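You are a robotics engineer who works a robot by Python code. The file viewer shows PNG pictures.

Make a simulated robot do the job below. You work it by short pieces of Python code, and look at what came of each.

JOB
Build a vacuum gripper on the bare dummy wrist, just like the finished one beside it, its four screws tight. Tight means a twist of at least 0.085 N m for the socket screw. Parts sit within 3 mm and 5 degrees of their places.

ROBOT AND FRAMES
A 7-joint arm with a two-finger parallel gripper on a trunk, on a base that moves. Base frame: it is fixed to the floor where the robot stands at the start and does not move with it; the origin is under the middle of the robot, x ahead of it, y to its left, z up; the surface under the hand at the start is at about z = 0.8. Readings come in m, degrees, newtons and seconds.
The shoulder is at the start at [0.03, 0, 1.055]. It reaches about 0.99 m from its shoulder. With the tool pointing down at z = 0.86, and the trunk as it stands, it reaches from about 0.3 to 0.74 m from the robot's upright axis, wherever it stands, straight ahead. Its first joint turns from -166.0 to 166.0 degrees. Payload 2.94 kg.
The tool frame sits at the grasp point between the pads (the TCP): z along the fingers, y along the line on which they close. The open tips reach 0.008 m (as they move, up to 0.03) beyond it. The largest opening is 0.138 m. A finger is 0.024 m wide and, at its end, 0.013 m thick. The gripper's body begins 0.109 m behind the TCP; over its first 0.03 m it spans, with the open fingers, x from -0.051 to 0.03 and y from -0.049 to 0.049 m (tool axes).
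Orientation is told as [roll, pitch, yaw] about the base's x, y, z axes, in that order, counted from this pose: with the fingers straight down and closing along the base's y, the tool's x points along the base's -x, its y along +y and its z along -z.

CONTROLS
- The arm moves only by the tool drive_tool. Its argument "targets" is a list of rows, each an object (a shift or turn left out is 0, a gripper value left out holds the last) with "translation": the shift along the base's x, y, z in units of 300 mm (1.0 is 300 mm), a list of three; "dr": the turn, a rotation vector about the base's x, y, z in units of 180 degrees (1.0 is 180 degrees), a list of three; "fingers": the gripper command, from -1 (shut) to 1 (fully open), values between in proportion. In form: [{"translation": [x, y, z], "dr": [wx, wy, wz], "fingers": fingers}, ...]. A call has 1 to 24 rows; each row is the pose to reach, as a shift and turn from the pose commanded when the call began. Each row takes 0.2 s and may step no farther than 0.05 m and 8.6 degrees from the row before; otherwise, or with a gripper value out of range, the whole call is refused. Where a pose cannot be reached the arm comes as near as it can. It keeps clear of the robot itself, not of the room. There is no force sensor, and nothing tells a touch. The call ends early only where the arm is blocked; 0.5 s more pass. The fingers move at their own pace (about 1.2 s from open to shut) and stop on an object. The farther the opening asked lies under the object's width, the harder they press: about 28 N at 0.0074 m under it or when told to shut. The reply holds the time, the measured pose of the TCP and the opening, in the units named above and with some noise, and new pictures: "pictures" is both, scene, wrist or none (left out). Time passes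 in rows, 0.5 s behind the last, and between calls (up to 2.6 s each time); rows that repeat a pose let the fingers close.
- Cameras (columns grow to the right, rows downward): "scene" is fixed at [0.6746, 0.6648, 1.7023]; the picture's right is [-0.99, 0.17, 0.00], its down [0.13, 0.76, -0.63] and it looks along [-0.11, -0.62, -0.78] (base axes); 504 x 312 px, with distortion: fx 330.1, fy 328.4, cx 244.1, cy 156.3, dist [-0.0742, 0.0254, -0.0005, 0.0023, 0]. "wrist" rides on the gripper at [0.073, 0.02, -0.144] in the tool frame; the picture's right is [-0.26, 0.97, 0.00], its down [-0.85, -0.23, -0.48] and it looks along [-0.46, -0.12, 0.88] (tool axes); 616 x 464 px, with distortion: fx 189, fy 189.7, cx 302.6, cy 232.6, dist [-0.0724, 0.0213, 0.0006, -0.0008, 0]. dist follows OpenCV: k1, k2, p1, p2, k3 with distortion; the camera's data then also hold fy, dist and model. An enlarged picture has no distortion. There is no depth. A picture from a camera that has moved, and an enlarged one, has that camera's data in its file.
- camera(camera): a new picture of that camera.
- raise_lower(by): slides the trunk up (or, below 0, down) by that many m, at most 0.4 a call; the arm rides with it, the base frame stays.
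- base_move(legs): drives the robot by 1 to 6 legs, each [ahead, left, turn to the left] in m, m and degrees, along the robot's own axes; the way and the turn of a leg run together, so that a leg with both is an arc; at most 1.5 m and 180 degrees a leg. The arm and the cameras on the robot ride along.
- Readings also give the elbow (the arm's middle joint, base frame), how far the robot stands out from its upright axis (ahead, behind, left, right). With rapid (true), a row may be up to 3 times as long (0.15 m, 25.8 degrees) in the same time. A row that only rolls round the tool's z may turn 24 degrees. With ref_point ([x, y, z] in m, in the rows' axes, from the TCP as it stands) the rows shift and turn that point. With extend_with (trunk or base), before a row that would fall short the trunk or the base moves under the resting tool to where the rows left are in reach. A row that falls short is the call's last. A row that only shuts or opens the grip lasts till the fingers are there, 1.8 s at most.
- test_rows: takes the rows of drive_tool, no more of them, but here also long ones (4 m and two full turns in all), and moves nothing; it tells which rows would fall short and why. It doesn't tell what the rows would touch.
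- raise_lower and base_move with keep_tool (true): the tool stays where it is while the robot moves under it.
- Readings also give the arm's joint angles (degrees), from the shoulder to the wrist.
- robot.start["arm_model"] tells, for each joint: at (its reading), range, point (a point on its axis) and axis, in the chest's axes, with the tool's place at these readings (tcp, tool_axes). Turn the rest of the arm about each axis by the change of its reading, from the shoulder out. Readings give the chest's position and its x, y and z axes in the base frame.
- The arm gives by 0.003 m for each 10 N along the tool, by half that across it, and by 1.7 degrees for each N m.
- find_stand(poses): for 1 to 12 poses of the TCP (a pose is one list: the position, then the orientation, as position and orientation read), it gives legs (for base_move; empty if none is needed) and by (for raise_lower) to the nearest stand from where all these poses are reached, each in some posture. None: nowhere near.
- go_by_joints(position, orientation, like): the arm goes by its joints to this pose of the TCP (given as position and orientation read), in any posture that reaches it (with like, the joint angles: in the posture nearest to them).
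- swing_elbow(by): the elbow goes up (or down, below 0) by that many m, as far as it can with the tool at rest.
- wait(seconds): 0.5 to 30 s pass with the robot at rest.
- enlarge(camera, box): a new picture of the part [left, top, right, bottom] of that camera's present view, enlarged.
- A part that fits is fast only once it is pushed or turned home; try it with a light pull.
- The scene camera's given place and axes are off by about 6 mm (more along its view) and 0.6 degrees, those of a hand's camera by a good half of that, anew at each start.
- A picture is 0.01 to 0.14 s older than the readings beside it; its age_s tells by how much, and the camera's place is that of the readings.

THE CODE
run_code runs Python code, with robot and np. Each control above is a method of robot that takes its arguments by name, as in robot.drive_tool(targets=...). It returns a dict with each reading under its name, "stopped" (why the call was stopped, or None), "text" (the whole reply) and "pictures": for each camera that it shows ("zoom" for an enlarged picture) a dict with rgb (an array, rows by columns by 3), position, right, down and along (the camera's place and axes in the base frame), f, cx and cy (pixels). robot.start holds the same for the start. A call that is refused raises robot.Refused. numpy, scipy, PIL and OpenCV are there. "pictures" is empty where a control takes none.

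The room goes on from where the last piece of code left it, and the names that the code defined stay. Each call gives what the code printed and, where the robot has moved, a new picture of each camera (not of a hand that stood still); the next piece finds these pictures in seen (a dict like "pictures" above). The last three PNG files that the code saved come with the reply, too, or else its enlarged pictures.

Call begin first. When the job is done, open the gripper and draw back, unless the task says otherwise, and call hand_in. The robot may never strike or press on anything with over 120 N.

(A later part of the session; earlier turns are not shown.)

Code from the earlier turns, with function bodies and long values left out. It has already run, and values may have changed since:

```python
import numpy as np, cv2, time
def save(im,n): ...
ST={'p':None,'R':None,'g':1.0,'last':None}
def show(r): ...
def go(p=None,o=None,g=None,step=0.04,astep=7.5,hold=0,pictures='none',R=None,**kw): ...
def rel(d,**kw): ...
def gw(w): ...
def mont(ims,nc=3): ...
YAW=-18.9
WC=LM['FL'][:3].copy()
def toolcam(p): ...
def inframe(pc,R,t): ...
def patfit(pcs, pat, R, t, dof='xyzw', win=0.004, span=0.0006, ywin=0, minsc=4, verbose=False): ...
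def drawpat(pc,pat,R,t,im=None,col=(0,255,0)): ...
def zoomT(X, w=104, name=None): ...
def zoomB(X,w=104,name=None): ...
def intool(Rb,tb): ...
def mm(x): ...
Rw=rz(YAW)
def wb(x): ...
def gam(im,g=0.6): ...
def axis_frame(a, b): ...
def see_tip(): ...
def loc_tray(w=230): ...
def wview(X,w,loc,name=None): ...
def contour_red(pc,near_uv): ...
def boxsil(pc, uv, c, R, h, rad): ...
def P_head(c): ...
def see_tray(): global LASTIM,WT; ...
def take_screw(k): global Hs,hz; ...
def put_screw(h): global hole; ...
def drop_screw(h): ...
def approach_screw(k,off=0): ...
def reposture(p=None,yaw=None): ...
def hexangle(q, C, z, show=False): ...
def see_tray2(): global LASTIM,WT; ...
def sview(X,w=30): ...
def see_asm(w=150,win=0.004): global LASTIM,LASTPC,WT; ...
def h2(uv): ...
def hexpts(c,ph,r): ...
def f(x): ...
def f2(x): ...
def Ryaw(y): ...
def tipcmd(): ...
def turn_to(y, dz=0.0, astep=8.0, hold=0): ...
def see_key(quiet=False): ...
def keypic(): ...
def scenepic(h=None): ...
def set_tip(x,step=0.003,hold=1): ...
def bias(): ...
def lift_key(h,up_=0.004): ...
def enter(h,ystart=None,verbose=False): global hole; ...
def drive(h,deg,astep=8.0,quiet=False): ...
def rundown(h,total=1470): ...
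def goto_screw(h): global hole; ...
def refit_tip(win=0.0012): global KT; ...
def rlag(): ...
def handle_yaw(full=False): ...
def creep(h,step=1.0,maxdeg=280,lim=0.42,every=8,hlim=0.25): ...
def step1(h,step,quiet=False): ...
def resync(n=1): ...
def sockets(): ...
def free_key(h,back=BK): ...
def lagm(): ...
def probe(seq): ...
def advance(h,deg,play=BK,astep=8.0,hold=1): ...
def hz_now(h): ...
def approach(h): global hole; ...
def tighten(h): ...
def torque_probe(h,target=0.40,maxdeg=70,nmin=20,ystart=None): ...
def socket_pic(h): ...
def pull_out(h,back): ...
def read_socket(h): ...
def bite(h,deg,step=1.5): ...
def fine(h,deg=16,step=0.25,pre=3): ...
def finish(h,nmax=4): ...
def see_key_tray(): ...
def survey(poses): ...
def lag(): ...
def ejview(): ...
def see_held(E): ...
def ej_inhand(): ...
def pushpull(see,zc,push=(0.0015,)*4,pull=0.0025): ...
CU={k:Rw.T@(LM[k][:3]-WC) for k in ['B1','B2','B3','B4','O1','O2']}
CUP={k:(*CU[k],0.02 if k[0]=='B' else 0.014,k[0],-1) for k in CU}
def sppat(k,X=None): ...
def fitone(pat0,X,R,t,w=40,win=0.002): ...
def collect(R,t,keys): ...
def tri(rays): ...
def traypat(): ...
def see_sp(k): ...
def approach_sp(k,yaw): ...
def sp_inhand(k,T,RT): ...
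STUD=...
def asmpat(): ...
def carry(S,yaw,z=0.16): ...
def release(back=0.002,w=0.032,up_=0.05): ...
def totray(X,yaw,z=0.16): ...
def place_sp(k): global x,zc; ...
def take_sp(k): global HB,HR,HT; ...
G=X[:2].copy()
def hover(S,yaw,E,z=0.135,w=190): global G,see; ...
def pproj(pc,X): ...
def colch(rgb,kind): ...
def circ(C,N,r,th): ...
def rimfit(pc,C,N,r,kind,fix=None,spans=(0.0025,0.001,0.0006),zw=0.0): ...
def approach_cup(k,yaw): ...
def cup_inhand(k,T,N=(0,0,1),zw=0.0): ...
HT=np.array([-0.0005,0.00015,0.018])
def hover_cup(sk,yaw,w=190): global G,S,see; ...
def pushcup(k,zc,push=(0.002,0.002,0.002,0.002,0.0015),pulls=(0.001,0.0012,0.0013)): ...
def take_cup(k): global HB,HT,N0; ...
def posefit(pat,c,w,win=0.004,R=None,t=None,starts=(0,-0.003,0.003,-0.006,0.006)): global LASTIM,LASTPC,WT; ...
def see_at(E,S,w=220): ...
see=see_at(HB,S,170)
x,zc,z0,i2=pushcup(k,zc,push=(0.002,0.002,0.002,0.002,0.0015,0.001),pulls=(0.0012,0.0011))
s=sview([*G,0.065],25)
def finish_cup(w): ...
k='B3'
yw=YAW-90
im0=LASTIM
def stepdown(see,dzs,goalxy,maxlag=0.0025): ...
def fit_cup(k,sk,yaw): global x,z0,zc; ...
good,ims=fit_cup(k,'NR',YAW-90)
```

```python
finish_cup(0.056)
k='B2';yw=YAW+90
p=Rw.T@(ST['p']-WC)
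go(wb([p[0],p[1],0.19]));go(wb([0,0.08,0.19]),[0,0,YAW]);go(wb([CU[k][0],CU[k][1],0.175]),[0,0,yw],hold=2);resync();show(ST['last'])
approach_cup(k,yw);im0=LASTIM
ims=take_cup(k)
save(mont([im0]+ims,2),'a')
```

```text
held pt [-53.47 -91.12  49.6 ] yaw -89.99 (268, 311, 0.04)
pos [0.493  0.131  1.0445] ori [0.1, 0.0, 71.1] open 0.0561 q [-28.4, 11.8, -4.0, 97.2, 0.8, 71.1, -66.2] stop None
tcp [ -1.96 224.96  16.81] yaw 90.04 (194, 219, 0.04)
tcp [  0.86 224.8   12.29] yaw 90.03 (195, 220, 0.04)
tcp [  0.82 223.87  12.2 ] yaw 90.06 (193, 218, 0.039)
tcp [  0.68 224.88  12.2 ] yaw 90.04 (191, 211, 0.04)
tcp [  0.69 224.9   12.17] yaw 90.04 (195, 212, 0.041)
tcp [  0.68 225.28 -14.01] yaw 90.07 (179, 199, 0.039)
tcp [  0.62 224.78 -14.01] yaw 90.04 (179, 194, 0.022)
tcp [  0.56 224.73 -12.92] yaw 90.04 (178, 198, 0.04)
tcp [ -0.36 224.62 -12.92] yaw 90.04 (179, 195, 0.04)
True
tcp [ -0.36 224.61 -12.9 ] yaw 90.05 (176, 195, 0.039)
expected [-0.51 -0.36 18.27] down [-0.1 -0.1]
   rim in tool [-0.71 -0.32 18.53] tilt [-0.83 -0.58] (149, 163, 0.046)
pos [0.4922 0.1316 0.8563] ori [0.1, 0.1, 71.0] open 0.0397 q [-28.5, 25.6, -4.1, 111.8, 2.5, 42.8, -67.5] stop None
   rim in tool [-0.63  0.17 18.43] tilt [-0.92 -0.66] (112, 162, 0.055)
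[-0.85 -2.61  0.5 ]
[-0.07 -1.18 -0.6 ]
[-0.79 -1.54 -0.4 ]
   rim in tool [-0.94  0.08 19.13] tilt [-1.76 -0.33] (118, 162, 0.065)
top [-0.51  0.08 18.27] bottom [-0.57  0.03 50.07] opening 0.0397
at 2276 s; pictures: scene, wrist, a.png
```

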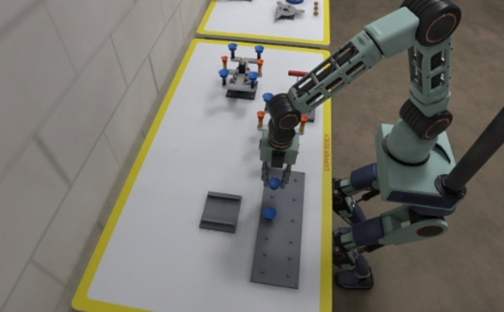

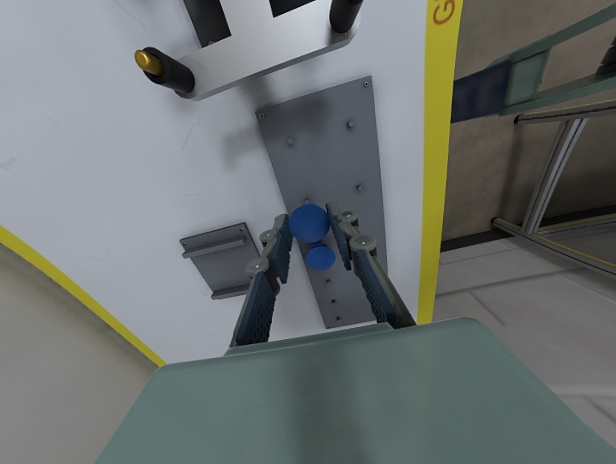

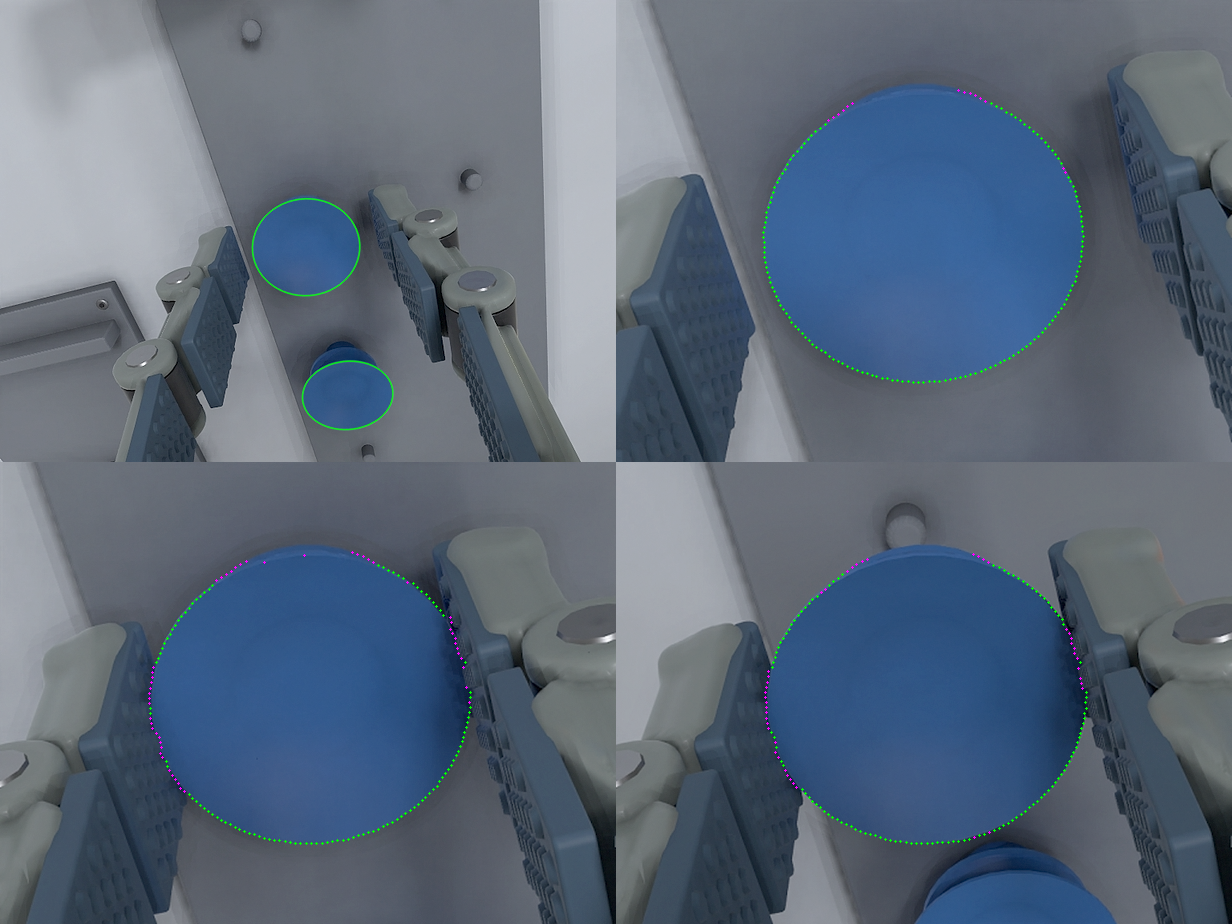

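```python
good,ims=fit_cup(k,'FL',YAW+90)
save(mont(ims,3),'a')
```

```text
pos [ 0.4981 -0.0151  1.0425] ori [0.1, -0.1, 71.2] open 0.0397 q [-14.0, 14.3, -8.9, 94.2, 2.4, 71.7, -85.8] stop None
held pt [53.95 93.79 87.36] yaw 90.08 (294, 364, 0.08)
held pt [52.45 91.09 68.29] yaw 90.08 (282, 337, 0.06)
held pt [53.86 91.73 64.53] yaw 90.07 (277, 329, 0.058)
held pt [52.77 91.48 64.5 ] yaw 90.08 (291, 341, 0.06)
held pt [52.99 90.59 63.49] yaw 90.07 (287, 333, 0.059)
True
pos [ 0.4985 -0.0134  0.983 ] ori [0.0, 0.1, 71.1] open 0.0397 q [-13.8, 17.1, -8.2, 100.6, 2.6, 62.5, -85.8] stop None
   rim in tool [-0.77  0.03 18.48] tilt [-0.    0.18] (128, 175, 0.056)
held pt [52.99 90.58 63.5 ] yaw 90.07 (286, 332, 0.059)
held pt [52.92 91.   60.84] yaw 90.08 (303, 342, 0.056)
   cmd z 60.5 lag 0.34
held pt [52.88 90.82 58.62] yaw 90.07 (274, 312, 0.059)
   cmd z 58.5 lag 0.13
held pt [53.57 90.53 58.  ] yaw 90.1 (287, 330, 0.06)
   cmd z 56.5 lag 1.5
held pt [53.42 90.82 54.5 ] yaw 90.09 (273, 318, 0.06)
   cmd z 54.5 lag 0.01
held pt [53.47 90.79 53.33] yaw 90.07 (261, 307, 0.041)
   cmd z 52.5 lag 0.84
   rim in tool [-0.77  0.1  18.66] tilt [-0.79 -0.31] (124, 172, 0.051)
held pt [53.32 90.75 50.83] yaw 90.09 (259, 302, 0.058)
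   cmd z 50.97 lag -0.13
   rim in tool [-0.78  0.1  18.74] tilt [-0.96 -0.3 ] (120, 171, 0.046)
held pt [53.09 90.76 50.11] yaw 90.06 (272, 304, 0.041)
   cmd z 48.97 lag 1.15
   rim in tool [-0.76  0.1  18.64] tilt [-0.77 -0.28] (123, 173, 0.051)
held pt [53.47 90.91 49.6 ] yaw 90.01 (267, 298, 0.038)
   cmd z 46.97 lag 2.63
   rim in tool [-0.75  0.02 18.44] tilt [0.   0.27] (128, 175, 0.058)
held pt [53.45 90.91 49.6 ] yaw 90.03 (266, 306, 0.039)
   cmd z 44.97 lag 4.63
   rim in tool [-0.76  0.09 18.66] tilt [-0.65 -0.3 ] (120, 172, 0.05)
held pt [53.49 90.94 49.58] yaw 90.03 (262, 301, 0.04)
   cmd z 43.47 lag 6.12
   rim in tool [-0.76  0.09 18.68] tilt [-0.71 -0.29] (118, 171, 0.046)
held pt [53.5  90.93 49.58] yaw 90.01 (253, 299, 0.039)
   cmd z 49.58 lag 0.0
held pt [53.46 91.13 49.56] yaw 90.07 (225, 304, 0.086)
   cmd z 50.78 lag -1.22
held pt [53.44 91.12 49.55] yaw 90.08 (230, 307, 0.079)
   cmd z 51.98 lag -2.43
   rim in tool [-0.79  0.02 18.52] tilt [-0.04  0.22] (128, 176, 0.057)
rose -0.03 slip [-0.03 -0.07 -0.17]
good True
at 2289 s; pictures: scene, wrist, a.png
```

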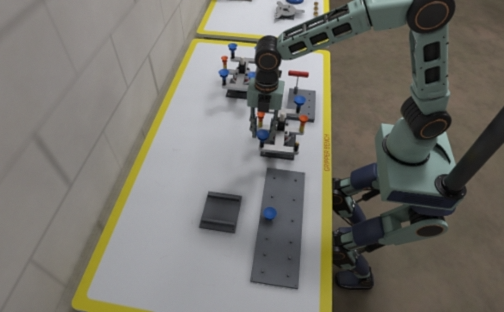

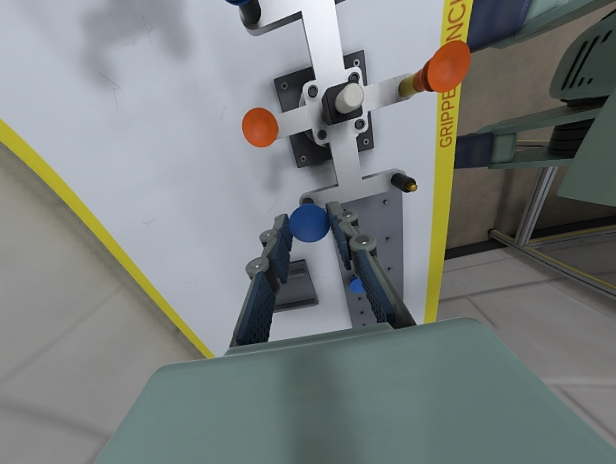

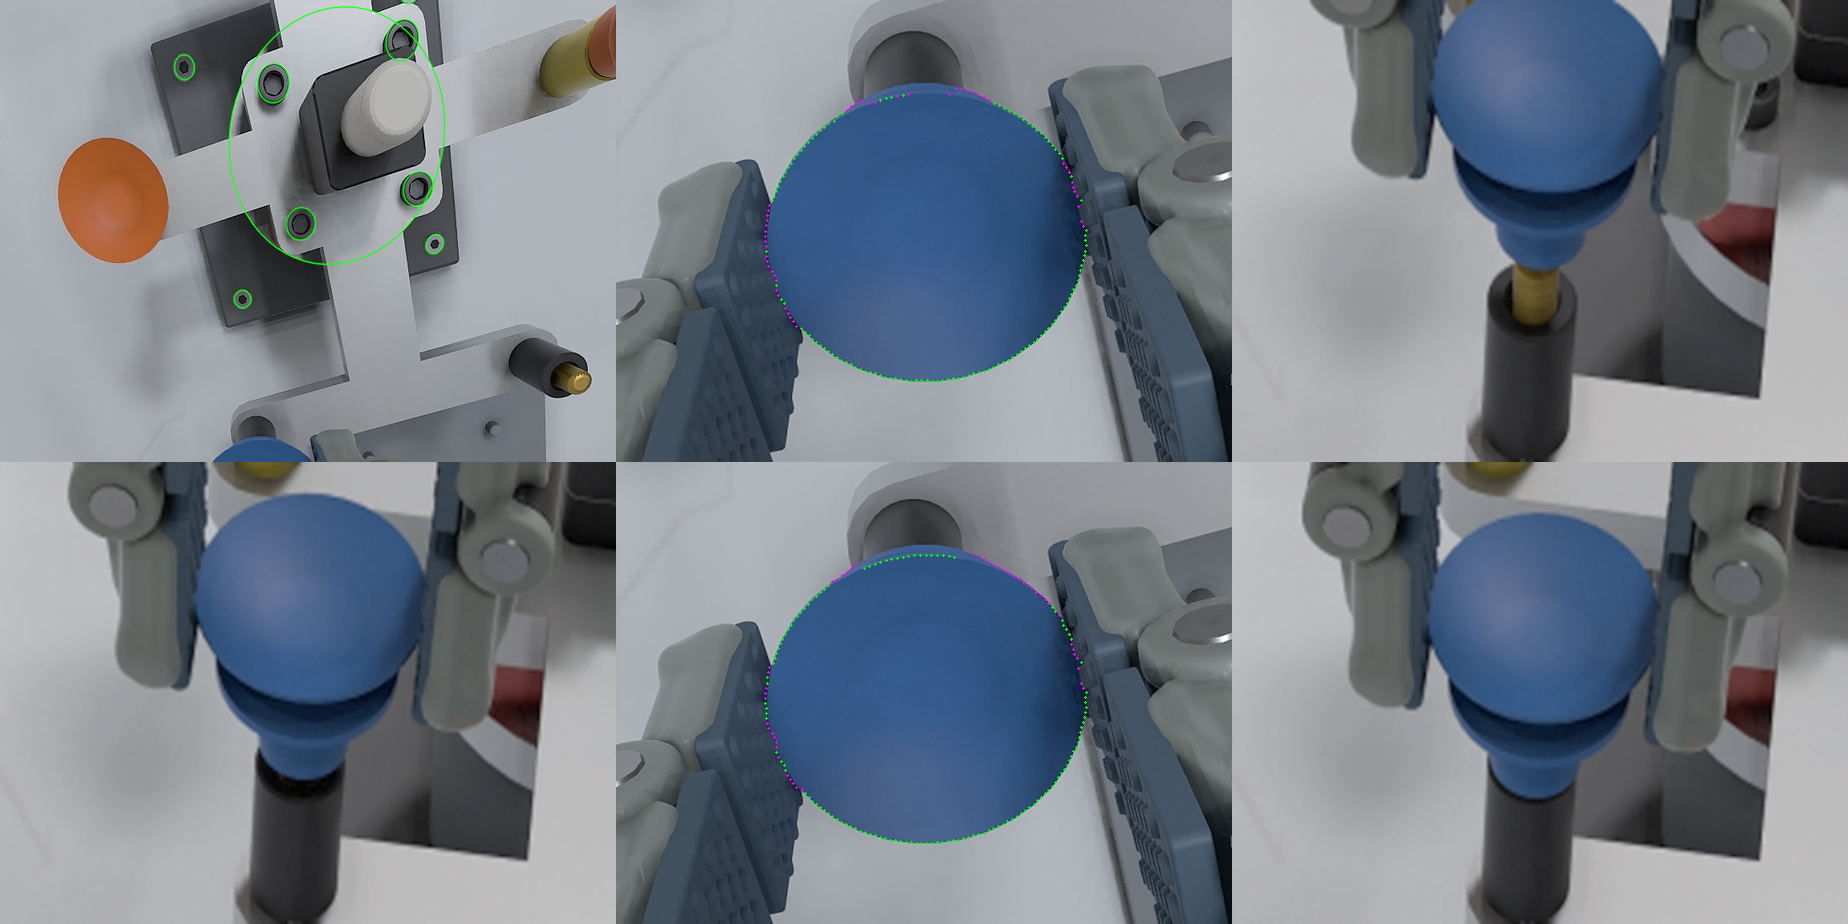

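```python
finish_cup(0.056)
def see_sp(k):
    def f():
        global LASTIM,WT
        X=CU[k];R,t=intool(Rw,WC)
        p=zoomT(R@X+t,130);pc=toolcam(p);pat=[(0,0,0,*CUP[k][3:])]
        R,t2,info=patfit(pc,pat,R,R@X+t,dof='xyz',win=0.005,span=0.0005);LASTIM=gam(drawpat(pc,pat,R,t2),0.7);t=t2-R@X;WT=(R,t)
        tr=-R.T@t;print('tcp',mm(tr),info,'reading',mm(Rw.T@(np.array(ST['last']['position'])-WC)));return R.T,tr
    return f
k='B4';yw=YAW+90
p=Rw.T@(ST['p']-WC)
go(wb([p[0],p[1],0.175]));go(wb([CU[k][0],CU[k][1],0.175]),[0,0,yw],hold=2);resync();show(ST['last'])
approach_cup(k,yw);im0=LASTIM
ims=take_cup(k)
save(mont([im0]+ims,2),'a')
```

```text
held pt [53.41 91.14 49.58] yaw 90.11 (247, 303, 0.076)
pos [0.5168 0.2062 1.0474] ori [-0.2, 0.1, 71.1] open 0.0559 q [-33.6, 17.1, 0.0, 89.4, -0.2, 73.3, -56.8] stop None
tcp [ -0.04 299.96  16.14] (107, 118, 0.042) reading [ -0.28 299.89  17.9 ]
tcp [  0.07 298.45  11.83] (106, 110, 0.04) reading [  0.36 298.94  12.1 ]
tcp [  1.1  299.42  12.27] (106, 112, 0.039) reading [  0.49 299.2   12.7 ]
tcp [ -0.26 300.51  12.09] (109, 114, 0.04) reading [ -0.02 299.44  11.4 ]
tcp [ -0.27 300.5   12.11] (109, 114, 0.04) reading [ -0.02 299.44  11.4 ]
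tcp [ -0.1  300.9  -14.23] (97, 104, 0.021) reading [  0.12 301.5  -13.6 ]
tcp [  0.18 300.03 -12.77] (98, 104, 0.021) reading [  0.31 301.25 -11.9 ]
True
tcp [  0.18 300.01 -12.75] (96, 104, 0.038) reading [  0.31 301.25 -11.9 ]
expected [-0.1   0.29 18.47] down [-0.   0.2]
   rim in tool [-0.3   0.28 18.92] tilt [-0.85 -0.32] (148, 162, 0.047)
pos [0.5167 0.2037 0.8574] ori [0.0, 0.1, 71.1] open 0.0394 q [-34.0, 29.9, -1.0, 104.1, 0.6, 46.0, -57.7] stop None
   rim in tool [ 0.03  0.12 18.3 ] tilt [-0.92 -0.14] (119, 164, 0.054)
[-0.68 -0.98 -2.33]
[-0.13 -1.95 -3.03]
[-0.58 -1.26 -2.83]
   rim in tool [-0.48  0.09 19.19] tilt [-1.24 -0.46] (120, 160, 0.054)
top [-0.1   0.09 18.47] bottom [-0.1   0.21 50.27] opening 0.0394
at 2305 s; pictures: scene, wrist, a.png
```

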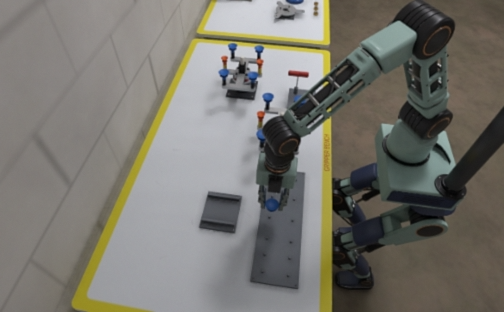

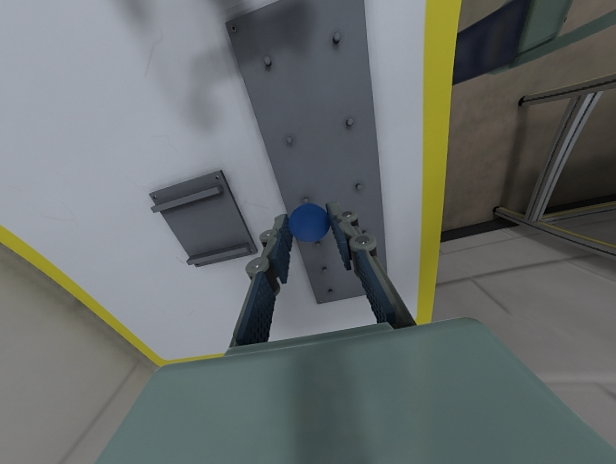

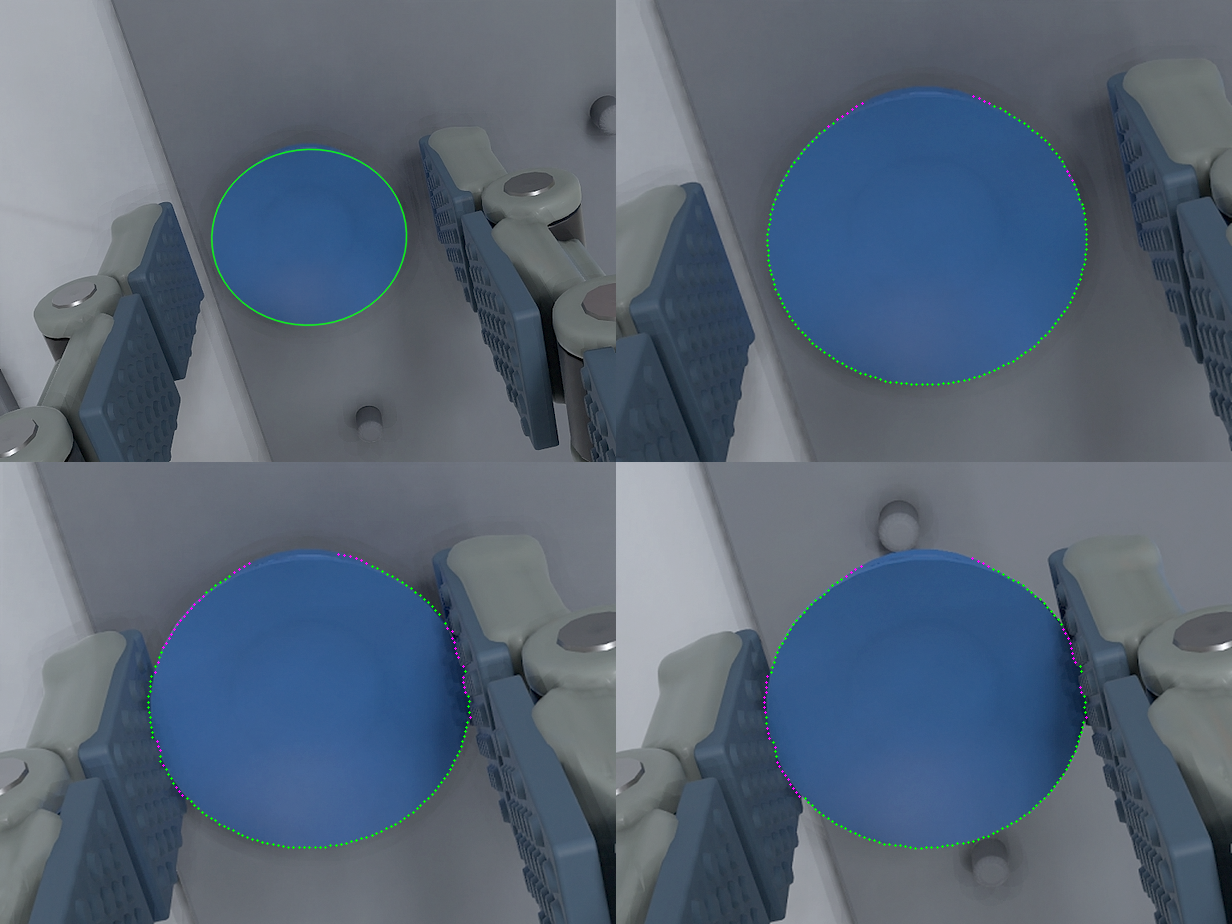

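```python
good,ims=fit_cup(k,'NL',YAW+90)
save(mont(ims,3),'a')
```

```text
pos [0.3956 0.0207 1.0424] ori [0.0, 0.0, 71.1] open 0.0394 q [-17.9, -2.6, -9.0, 114.5, -0.4, 68.1, -81.4] stop None
held pt [-57.8   88.06  85.53] yaw 90.06 (248, 290, 0.041)
held pt [-56.17  88.76  68.93] yaw 90.01 (252, 299, 0.058)
held pt [-58.   88.4  62.9] yaw 90.02 (238, 281, 0.041)
held pt [-56.97  88.58  64.18] yaw 90.01 (239, 273, 0.059)
True
pos [0.394  0.0207 0.9838] ori [0.0, 0.1, 71.1] open 0.0394 q [-17.6, 0.8, -8.9, 121.2, 0.1, 58.1, -81.8] stop None
   rim in tool [-0.32  0.02 18.64] tilt [0.01 0.31] (144, 173, 0.062)
held pt [-56.97  88.58  64.18] yaw 90.01 (240, 272, 0.055)
held pt [-57.07  89.58  61.9 ] yaw 90.0 (250, 292, 0.041)
   cmd z 61.18 lag 0.72
held pt [-56.82  88.7   59.58] yaw 90.01 (240, 289, 0.061)
   cmd z 59.18 lag 0.4
held pt [-57.76  89.14  58.54] yaw 90.06 (231, 273, 0.065)
   cmd z 57.18 lag 1.36
held pt [-57.48  89.02  58.06] yaw 90.06 (231, 270, 0.058)
   cmd z 55.18 lag 2.88
contact
   rim in tool [-0.31  0.03 18.61] tilt [0.08 0.26] (145, 174, 0.059)
NOT ENTERED
at 2313 s; pictures: scene, wrist, a.png
```

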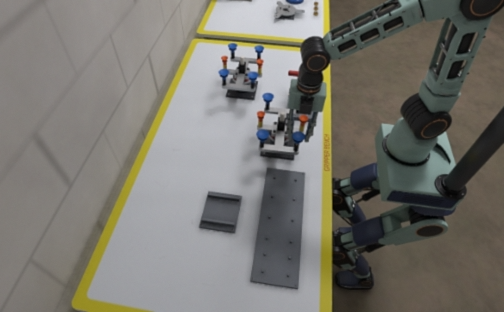

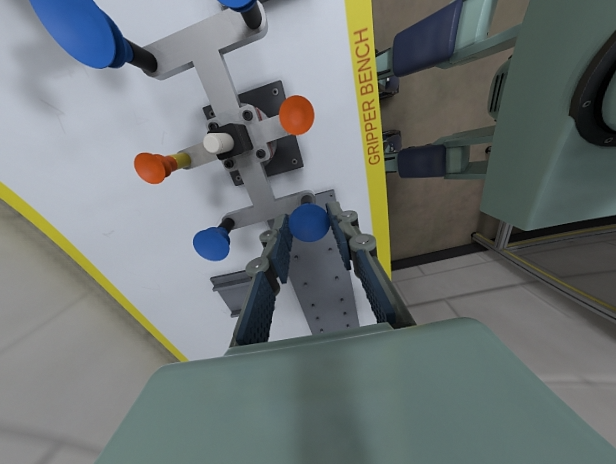

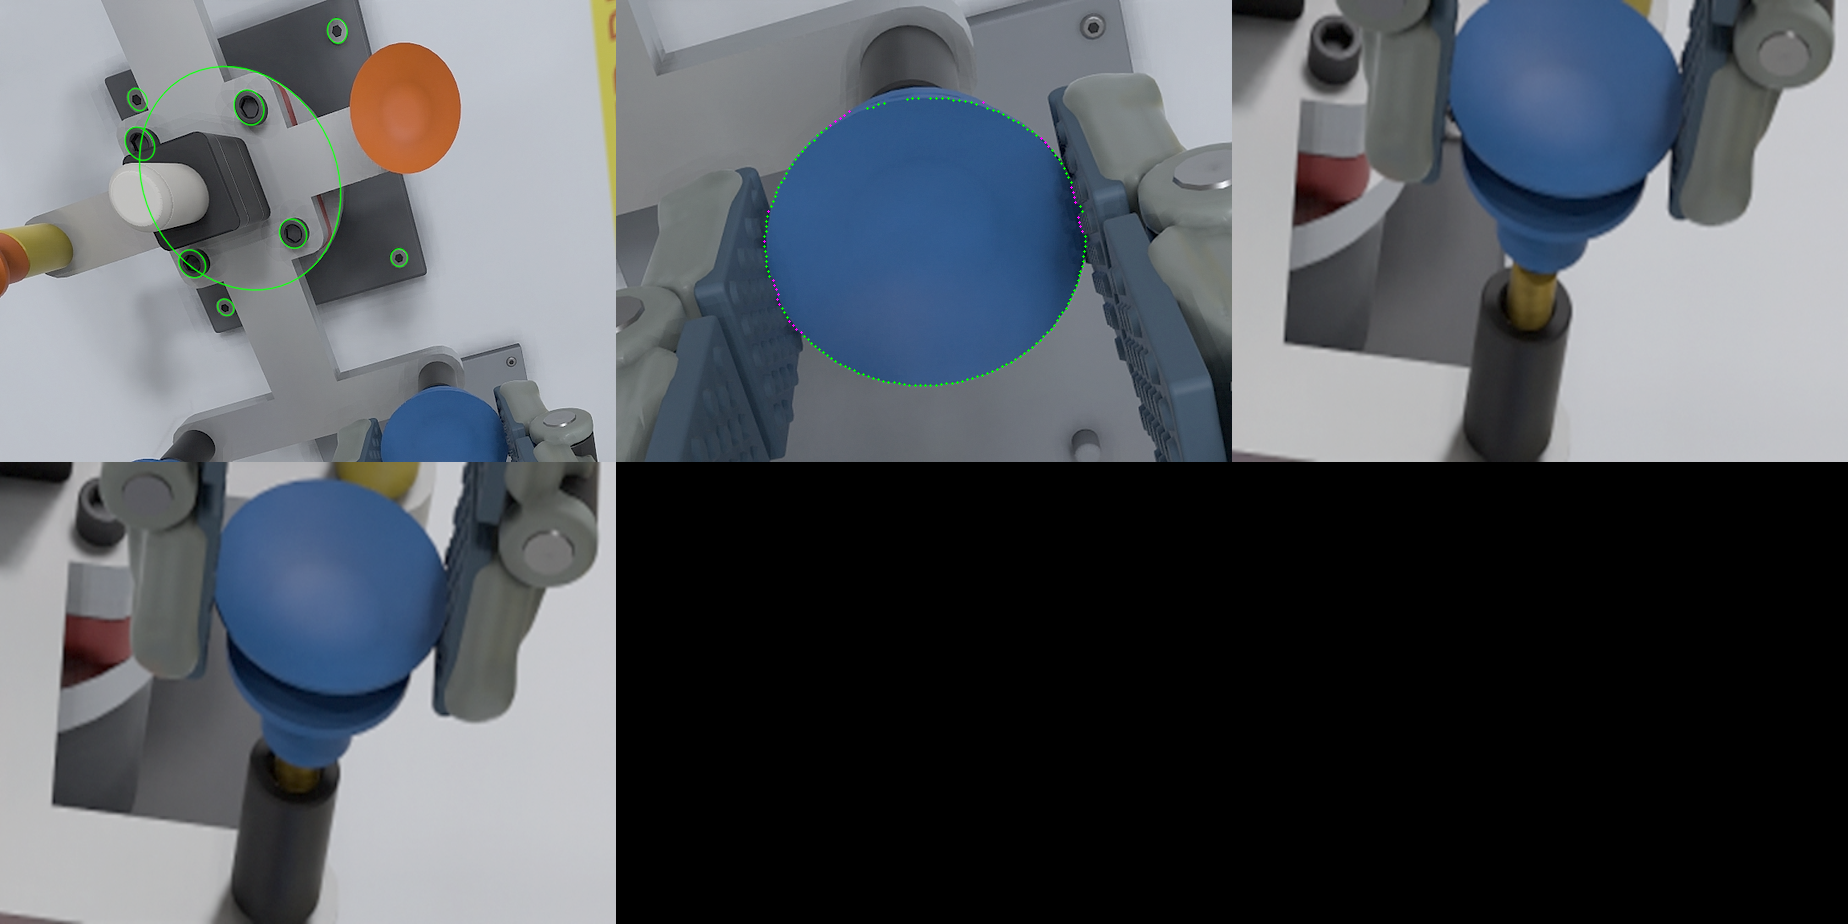

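```python
G=np.array([-0.0567,0.0890])
rel(Rw@[0.0008,0,0.0015],step=0.004,hold=1,quiet=True);_,x=see()
x,zc=stepdown(see,[0.002,0.002],G,maxlag=0.0025)
Cb,Nb,im2=cup_inhand(k,HT)
s1=sview([*G,0.065],25)
save(mont([im2,gam(s1['rgb'],0.7)],2),'a')
```

```text
held pt [-56.82  89.09  56.02] yaw 90.02 (236, 278, 0.059)
held pt [-56.83  89.09  56.01] yaw 90.02 (238, 277, 0.059)
held pt [-56.35  88.82  55.2 ] yaw 90.04 (241, 301, 0.055)
   cmd z 54.01 lag 1.19
held pt [-56.56  88.6   53.68] yaw 90.09 (235, 288, 0.06)
   cmd z 52.01 lag 1.68
   rim in tool [-0.28  0.03 18.58] tilt [-0.01  0.42] (142, 173, 0.058)
at 2314 s; pictures: scene, wrist, a.png
```

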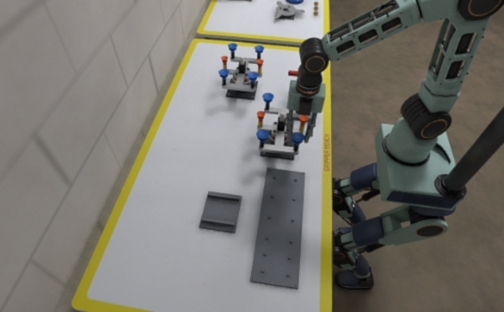

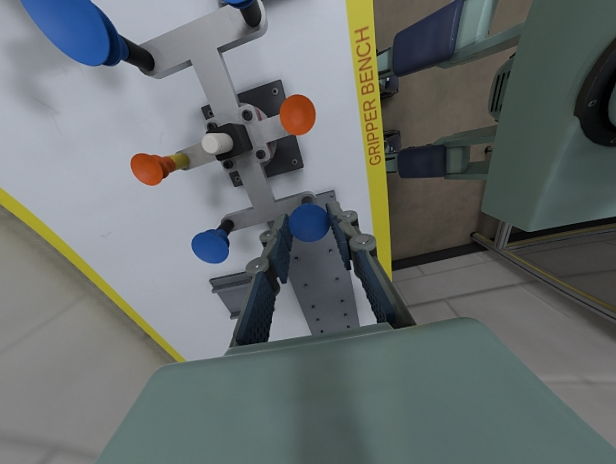

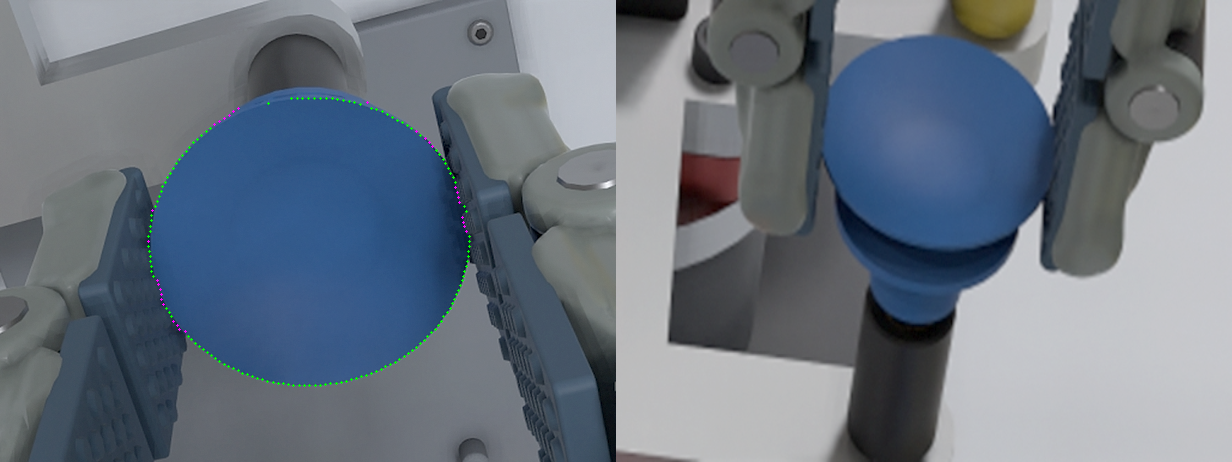

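```python
x,zc,z0,i2=pushcup(k,zc,push=(0.002,0.002,0.002,0.002,0.0015,0.001),pulls=(0.0012,0.0012))
s=sview([*G,0.065],25)
save(mont(i2+[gam(s['rgb'],0.7)],3),'a')
```

```text
held pt [-56.53  89.32  51.43] yaw 89.91 (203, 269, 0.08)
   cmd z 50.96 lag 0.46
   rim in tool [-0.26  0.03 18.5 ] tilt [0.16 0.32] (147, 171, 0.061)
held pt [-56.64  89.27  49.75] yaw 89.95 (216, 263, 0.079)
   cmd z 48.96 lag 0.79
   rim in tool [-0.29  0.03 18.58] tilt [0.11 0.31] (147, 173, 0.061)
held pt [-56.57  89.24  49.28] yaw 89.91 (197, 261, 0.08)
   cmd z 46.96 lag 2.32
   rim in tool [-0.29  0.03 18.56] tilt [0.13 0.34] (148, 173, 0.062)
held pt [-56.61  89.23  49.26] yaw 89.92 (197, 266, 0.09)
   cmd z 44.96 lag 4.3
   rim in tool [-0.29  0.04 18.56] tilt [0.15 0.3 ] (147, 174, 0.058)
held pt [-56.57  88.97  49.23] yaw 90.04 (237, 285, 0.042)
   cmd z 43.46 lag 5.76
   rim in tool [-0.26  0.04 18.49] tilt [0.19 0.32] (153, 175, 0.062)
held pt [-56.44  89.03  49.28] yaw 89.98 (230, 294, 0.08)
   cmd z 49.23 lag 0.06
held pt [-56.47  89.01  49.34] yaw 90.0 (216, 278, 0.08)
   cmd z 50.43 lag -1.08
held pt [-56.47  88.99  49.35] yaw 90.0 (218, 278, 0.076)
   cmd z 51.63 lag -2.28
   rim in tool [-0.3   0.03 18.6 ] tilt [0.04 0.32] (146, 176, 0.061)
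rose 0.12 slip [-0.04 -0.01  0.11]
at 2319 s; pictures: scene, wrist, a.png
```

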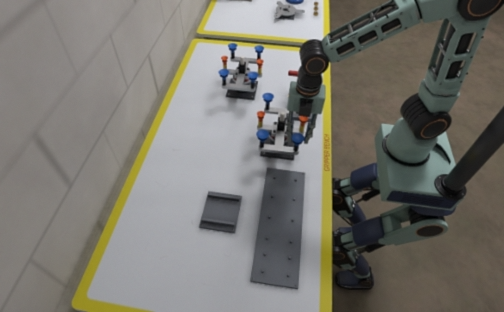

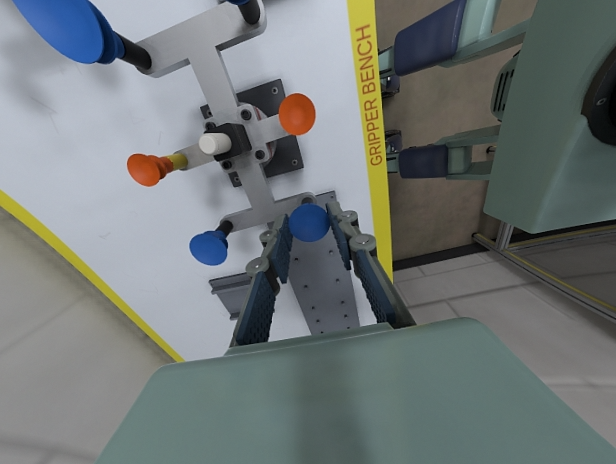

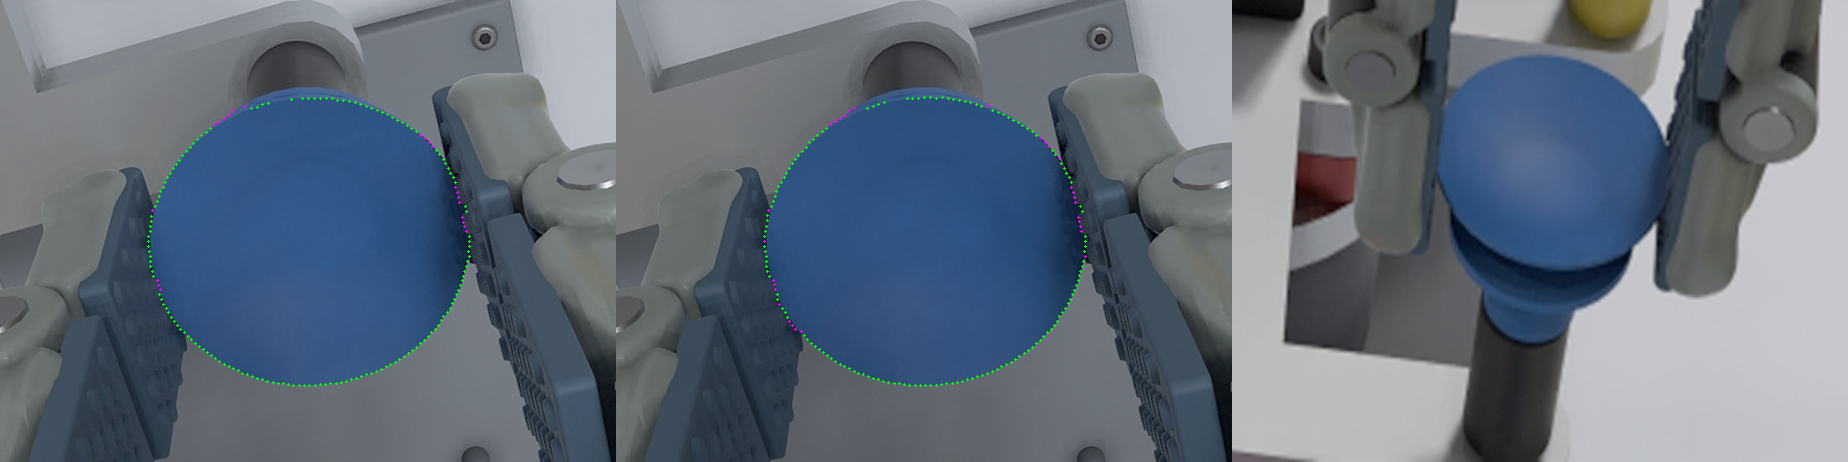

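```python
finish_cup(0.056)
p=Rw.T@(ST['p']-WC)
go(wb([p[0],p[1],0.19]));resync()
NOM={'FL':(0.055,0.09),'NL':(-0.055,0.09),'NR':(-0.055,-0.09),'FR':(0.055,-0.09),'FM':(0.07,0),'NM':(-0.07,0)}
RR={}
def measure(tag):
    R,t,info=posefit(asmpat(),[0,0,-0.02],130);print(tag,info,mm(-R.T@t));out=[LASTIM]
    for sk in NOM:
        kd='O' if sk[1]=='M' else 'B';r=0.014 if kd=='O' else 0.02
        X=np.array([*STUD[sk],0.081])
        try:
            p=zoomT(R@X+t,80);pc=inframe(toolcam(p),R,t)
            C,N,info,im=rimfit(pc,X,[0,0,1],r,kd)
            print('  ',sk,mm(C),'off nominal',round(np.linalg.norm(C[:2]-NOM[sk])*1000,2),'tilt',np.round(np.degrees(N[:2]),1),info)
            if info[0]>90: RR.setdefault(sk,[]).append((np.array(pc['position']),C))
        except Exception as e: print('  ',sk,'not seen',e)
    return out
go(wb([0.08,0.0,0.19]),[0,0,YAW],g=gw(0.138),hold=1)
measure('top')
pA=zoomB(wb([0,0,0.04]),280)
go(wb([0.10,0.12,0.17]),[0,0,YAW],hold=1);measure('left')
pB=zoomB(wb([0,0,0.04]),260)
go(wb([0.10,-0.12,0.17]),[0,0,YAW],hold=1);measure('right')
pC=zoomB(wb([0,0,0.04]),260)
for sk in RR:
    if len(RR[sk])>1: X=tri(RR[sk]);print(sk,len(RR[sk]),mm(X),'off nominal',round(np.linalg.norm(X[:2]-NOM[sk])*1000,2))
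save(mont([gam(q['rgb'],0.7) for q in (pA,pB,pC)],3),'a')
```

```text
held pt [-56.46  88.99  49.35] yaw 89.99 (229, 277, 0.063)
top (331, 421, 0.079) [ 83.01  -1.48 189.08]
   FL [53.36 90.98 80.59] off nominal 1.91 tilt [-0.8 -1. ] (174, 180, 0.039)
   NL [-56.93  88.96  80.71] off nominal 2.19 tilt [ 0.2 -0.9] (163, 180, 0.042)
   NR [-53.76 -91.45  80.26] off nominal 1.91 tilt [0.2 0.5] (147, 161, 0.046)
   FR [ 56.58 -89.8   80.  ] off nominal 1.59 tilt [-0.9  0.7] (152, 170, 0.044)
   FM [70.38  0.89 79.12] off nominal 0.97 tilt [-1.4 -0. ] (180, 180, 0.033)
   NM [-70.72  -1.56  79.44] off nominal 1.72 tilt [ 0.7 -0.1] (171, 180, 0.033)
left (178, 201, 0.041) [101.32 121.02 170.59]
   FL [53.12 90.95 82.3 ] off nominal 2.1 tilt [-0.1 -1. ] (175, 180, 0.052)
   NL [-57.    88.76  80.6 ] off nominal 2.35 tilt [1.  0.2] (163, 180, 0.035)
   NR [-53.49 -91.04  81.12] off nominal 1.83 tilt [-0.1  0.4] (132, 145, 0.051)
   FR [ 56.52 -89.35  80.96] off nominal 1.65 tilt [-0.4  0.9] (131, 133, 0.06)
   FM [70.22  0.33 79.6 ] off nominal 0.39 tilt [-0.5  0.6] (168, 174, 0.045)
   NM [-70.5   -1.79  80.37] off nominal 1.86 tilt [0.2 0.6] (170, 171, 0.038)
right (262, 312, 0.058) [ 100.45 -121.17  169.51]
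   FL [53.31 91.34 80.77] off nominal 2.16 tilt [-0.5 -1.2] (127, 135, 0.062)
code161:43: RuntimeWarning: Mean of empty slice.
  return C,N,(int(inl.sum()),len(e),round(float(np.sqrt((e[inl]**2).mean())),3)),im
numpy/_core/_methods.py:144: RuntimeWarning: invalid value encountered in scalar divide
  ret = ret.dtype.type(ret / rcount)
   NL [-56.79  89.    81.  ] off nominal 2.05 tilt [0. 0.] (0, 0, nan)
   NR [-53.87 -90.8   80.36] off nominal 1.39 tilt [ 0.8 -0.1] (164, 164, 0.035)
   FR [ 56.44 -88.91  80.57] off nominal 1.8 tilt [-0.3  0.1] (178, 180, 0.041)
   FM [70.19  1.89 79.72] off nominal 1.9 tilt [-0.2 -0.2] (174, 179, 0.039)
   NM [ 12.64 -97.05 313.61] off nominal 127.47 tilt [-1.3  1.3] (0, 0, nan)
FL 3 [53.22 90.76 81.42] off nominal 1.94
NL 2 [-56.84  88.86  81.07] off nominal 2.17
NR 3 [-53.49 -90.92  81.33] off nominal 1.76
FR 3 [ 56.36 -89.06  81.39] off nominal 1.65
FM 3 [69.89  1.13 81.16] off nominal 1.14
NM 2 [-70.29  -1.48  80.9 ] off nominal 1.51
at 2329 s; pictures: scene, wrist, a.png
```

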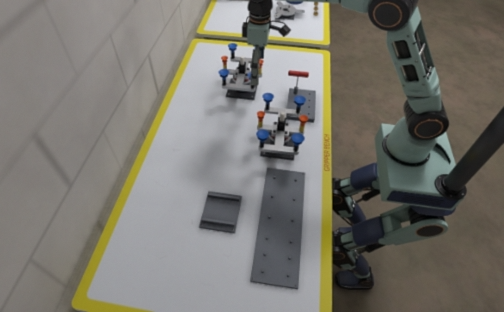

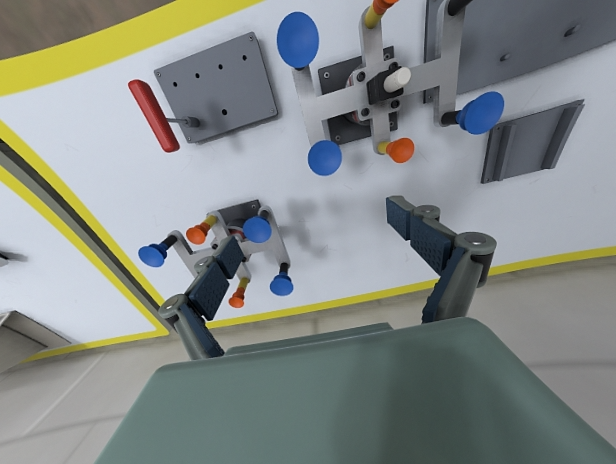

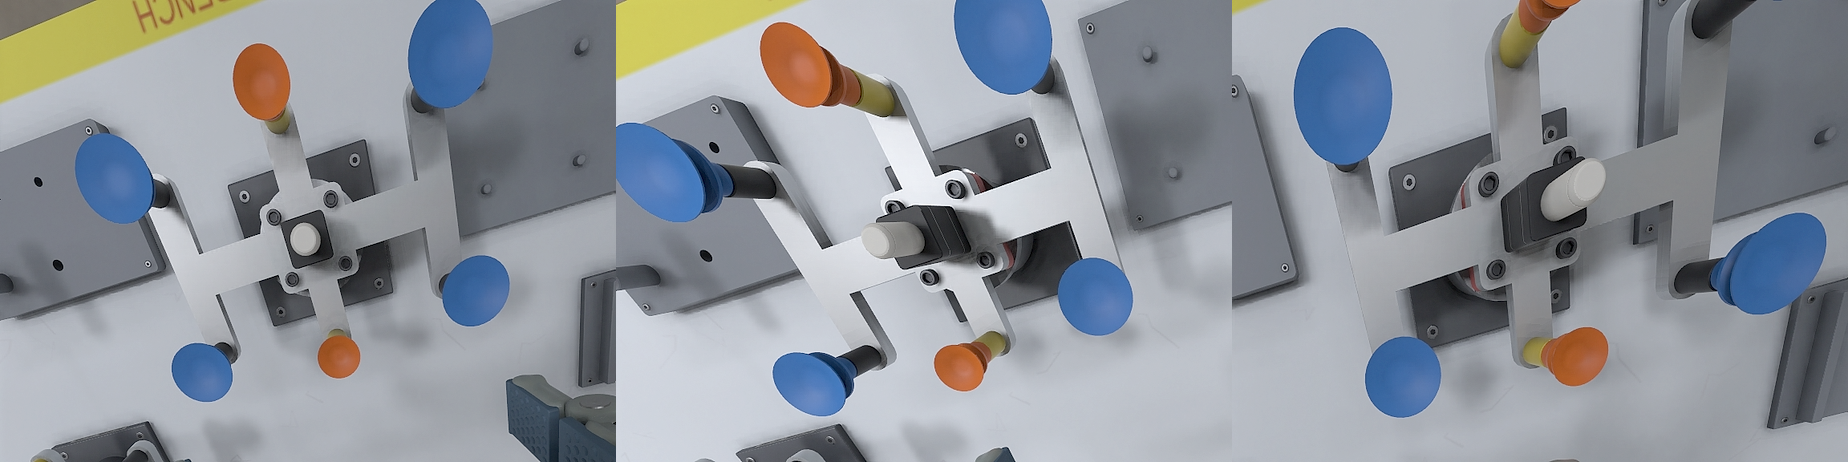

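```python
PC0=np.array([0.18025,-0.29005,0.0])
def feet(R,t):
    for sk in NOM:
        try:
            pat=[(0,0,0,0.008,'Y',-1)] if sk[1]=='M' else [(0,0,0,0.008,'G',1)]
            X,cam,info,im=fitone(pat,[*STUD[sk],0.0224],R,t,w=44,win=0.0015)
            print('   foot',sk,mm(X),'off nominal',round(np.linalg.norm(X[:2]-NOM[sk])*1000,2),info)
        except Exception as e: print('   foot',sk,'not seen')
ims=[]
for off in ([-0.04,0.13,0.16],[-0.05,-0.05,0.17]):
    off=np.array(off)
    for c in (PC0,np.zeros(3)):
        go(wb(c+off),[0,0,YAW],hold=1)
        p=zoomB(wb(c+[0,0,0.035]),200);ims.append(gam(p['rgb'],0.7))
        if not c.any():
            R,t,info=posefit(asmpat(),[0,0,-0.02],130);print(info,mm(-R.T@t));feet(R,t)
save(mont(ims,2),'a')
```

```text
(98, 137, 0.049) [-36.02 127.62 166.38]
   foot FL [54.45 90.43 22.4 ] off nominal 0.69 (25, 31, 0.059)
   foot NL [-55.13  87.76  22.4 ] off nominal 2.24 (14, 14, 0.022)
   foot NR [-53.27 -91.96  22.4 ] off nominal 2.61 (9, 11, 0.061)
   foot FR not seen
   foot FM not seen
   foot NM [-68.92  -3.45  22.4 ] off nominal 3.61 (25, 28, 0.024)
(187, 237, 0.06) [-47.28 -47.23 166.5 ]
   foot FL [51.7 89.6 22.4] off nominal 3.33 (12, 21, 0.126)
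   foot NL [-55.97  88.9   22.4 ] off nominal 1.46 (22, 23, 0.017)
   foot NR [-52.6  -90.76  22.4 ] off nominal 2.52 (22, 22, 0.031)
   foot FR [ 56.65 -89.12  22.4 ] off nominal 1.87 (22, 23, 0.032)
   foot FM [70.42  0.94 22.4 ] off nominal 1.03 (27, 28, 0.024)
   foot NM [-69.45  -0.69  22.4 ] off nominal 0.88 (25, 25, 0.016)
at 2338 s; pictures: scene, wrist, a.png
```

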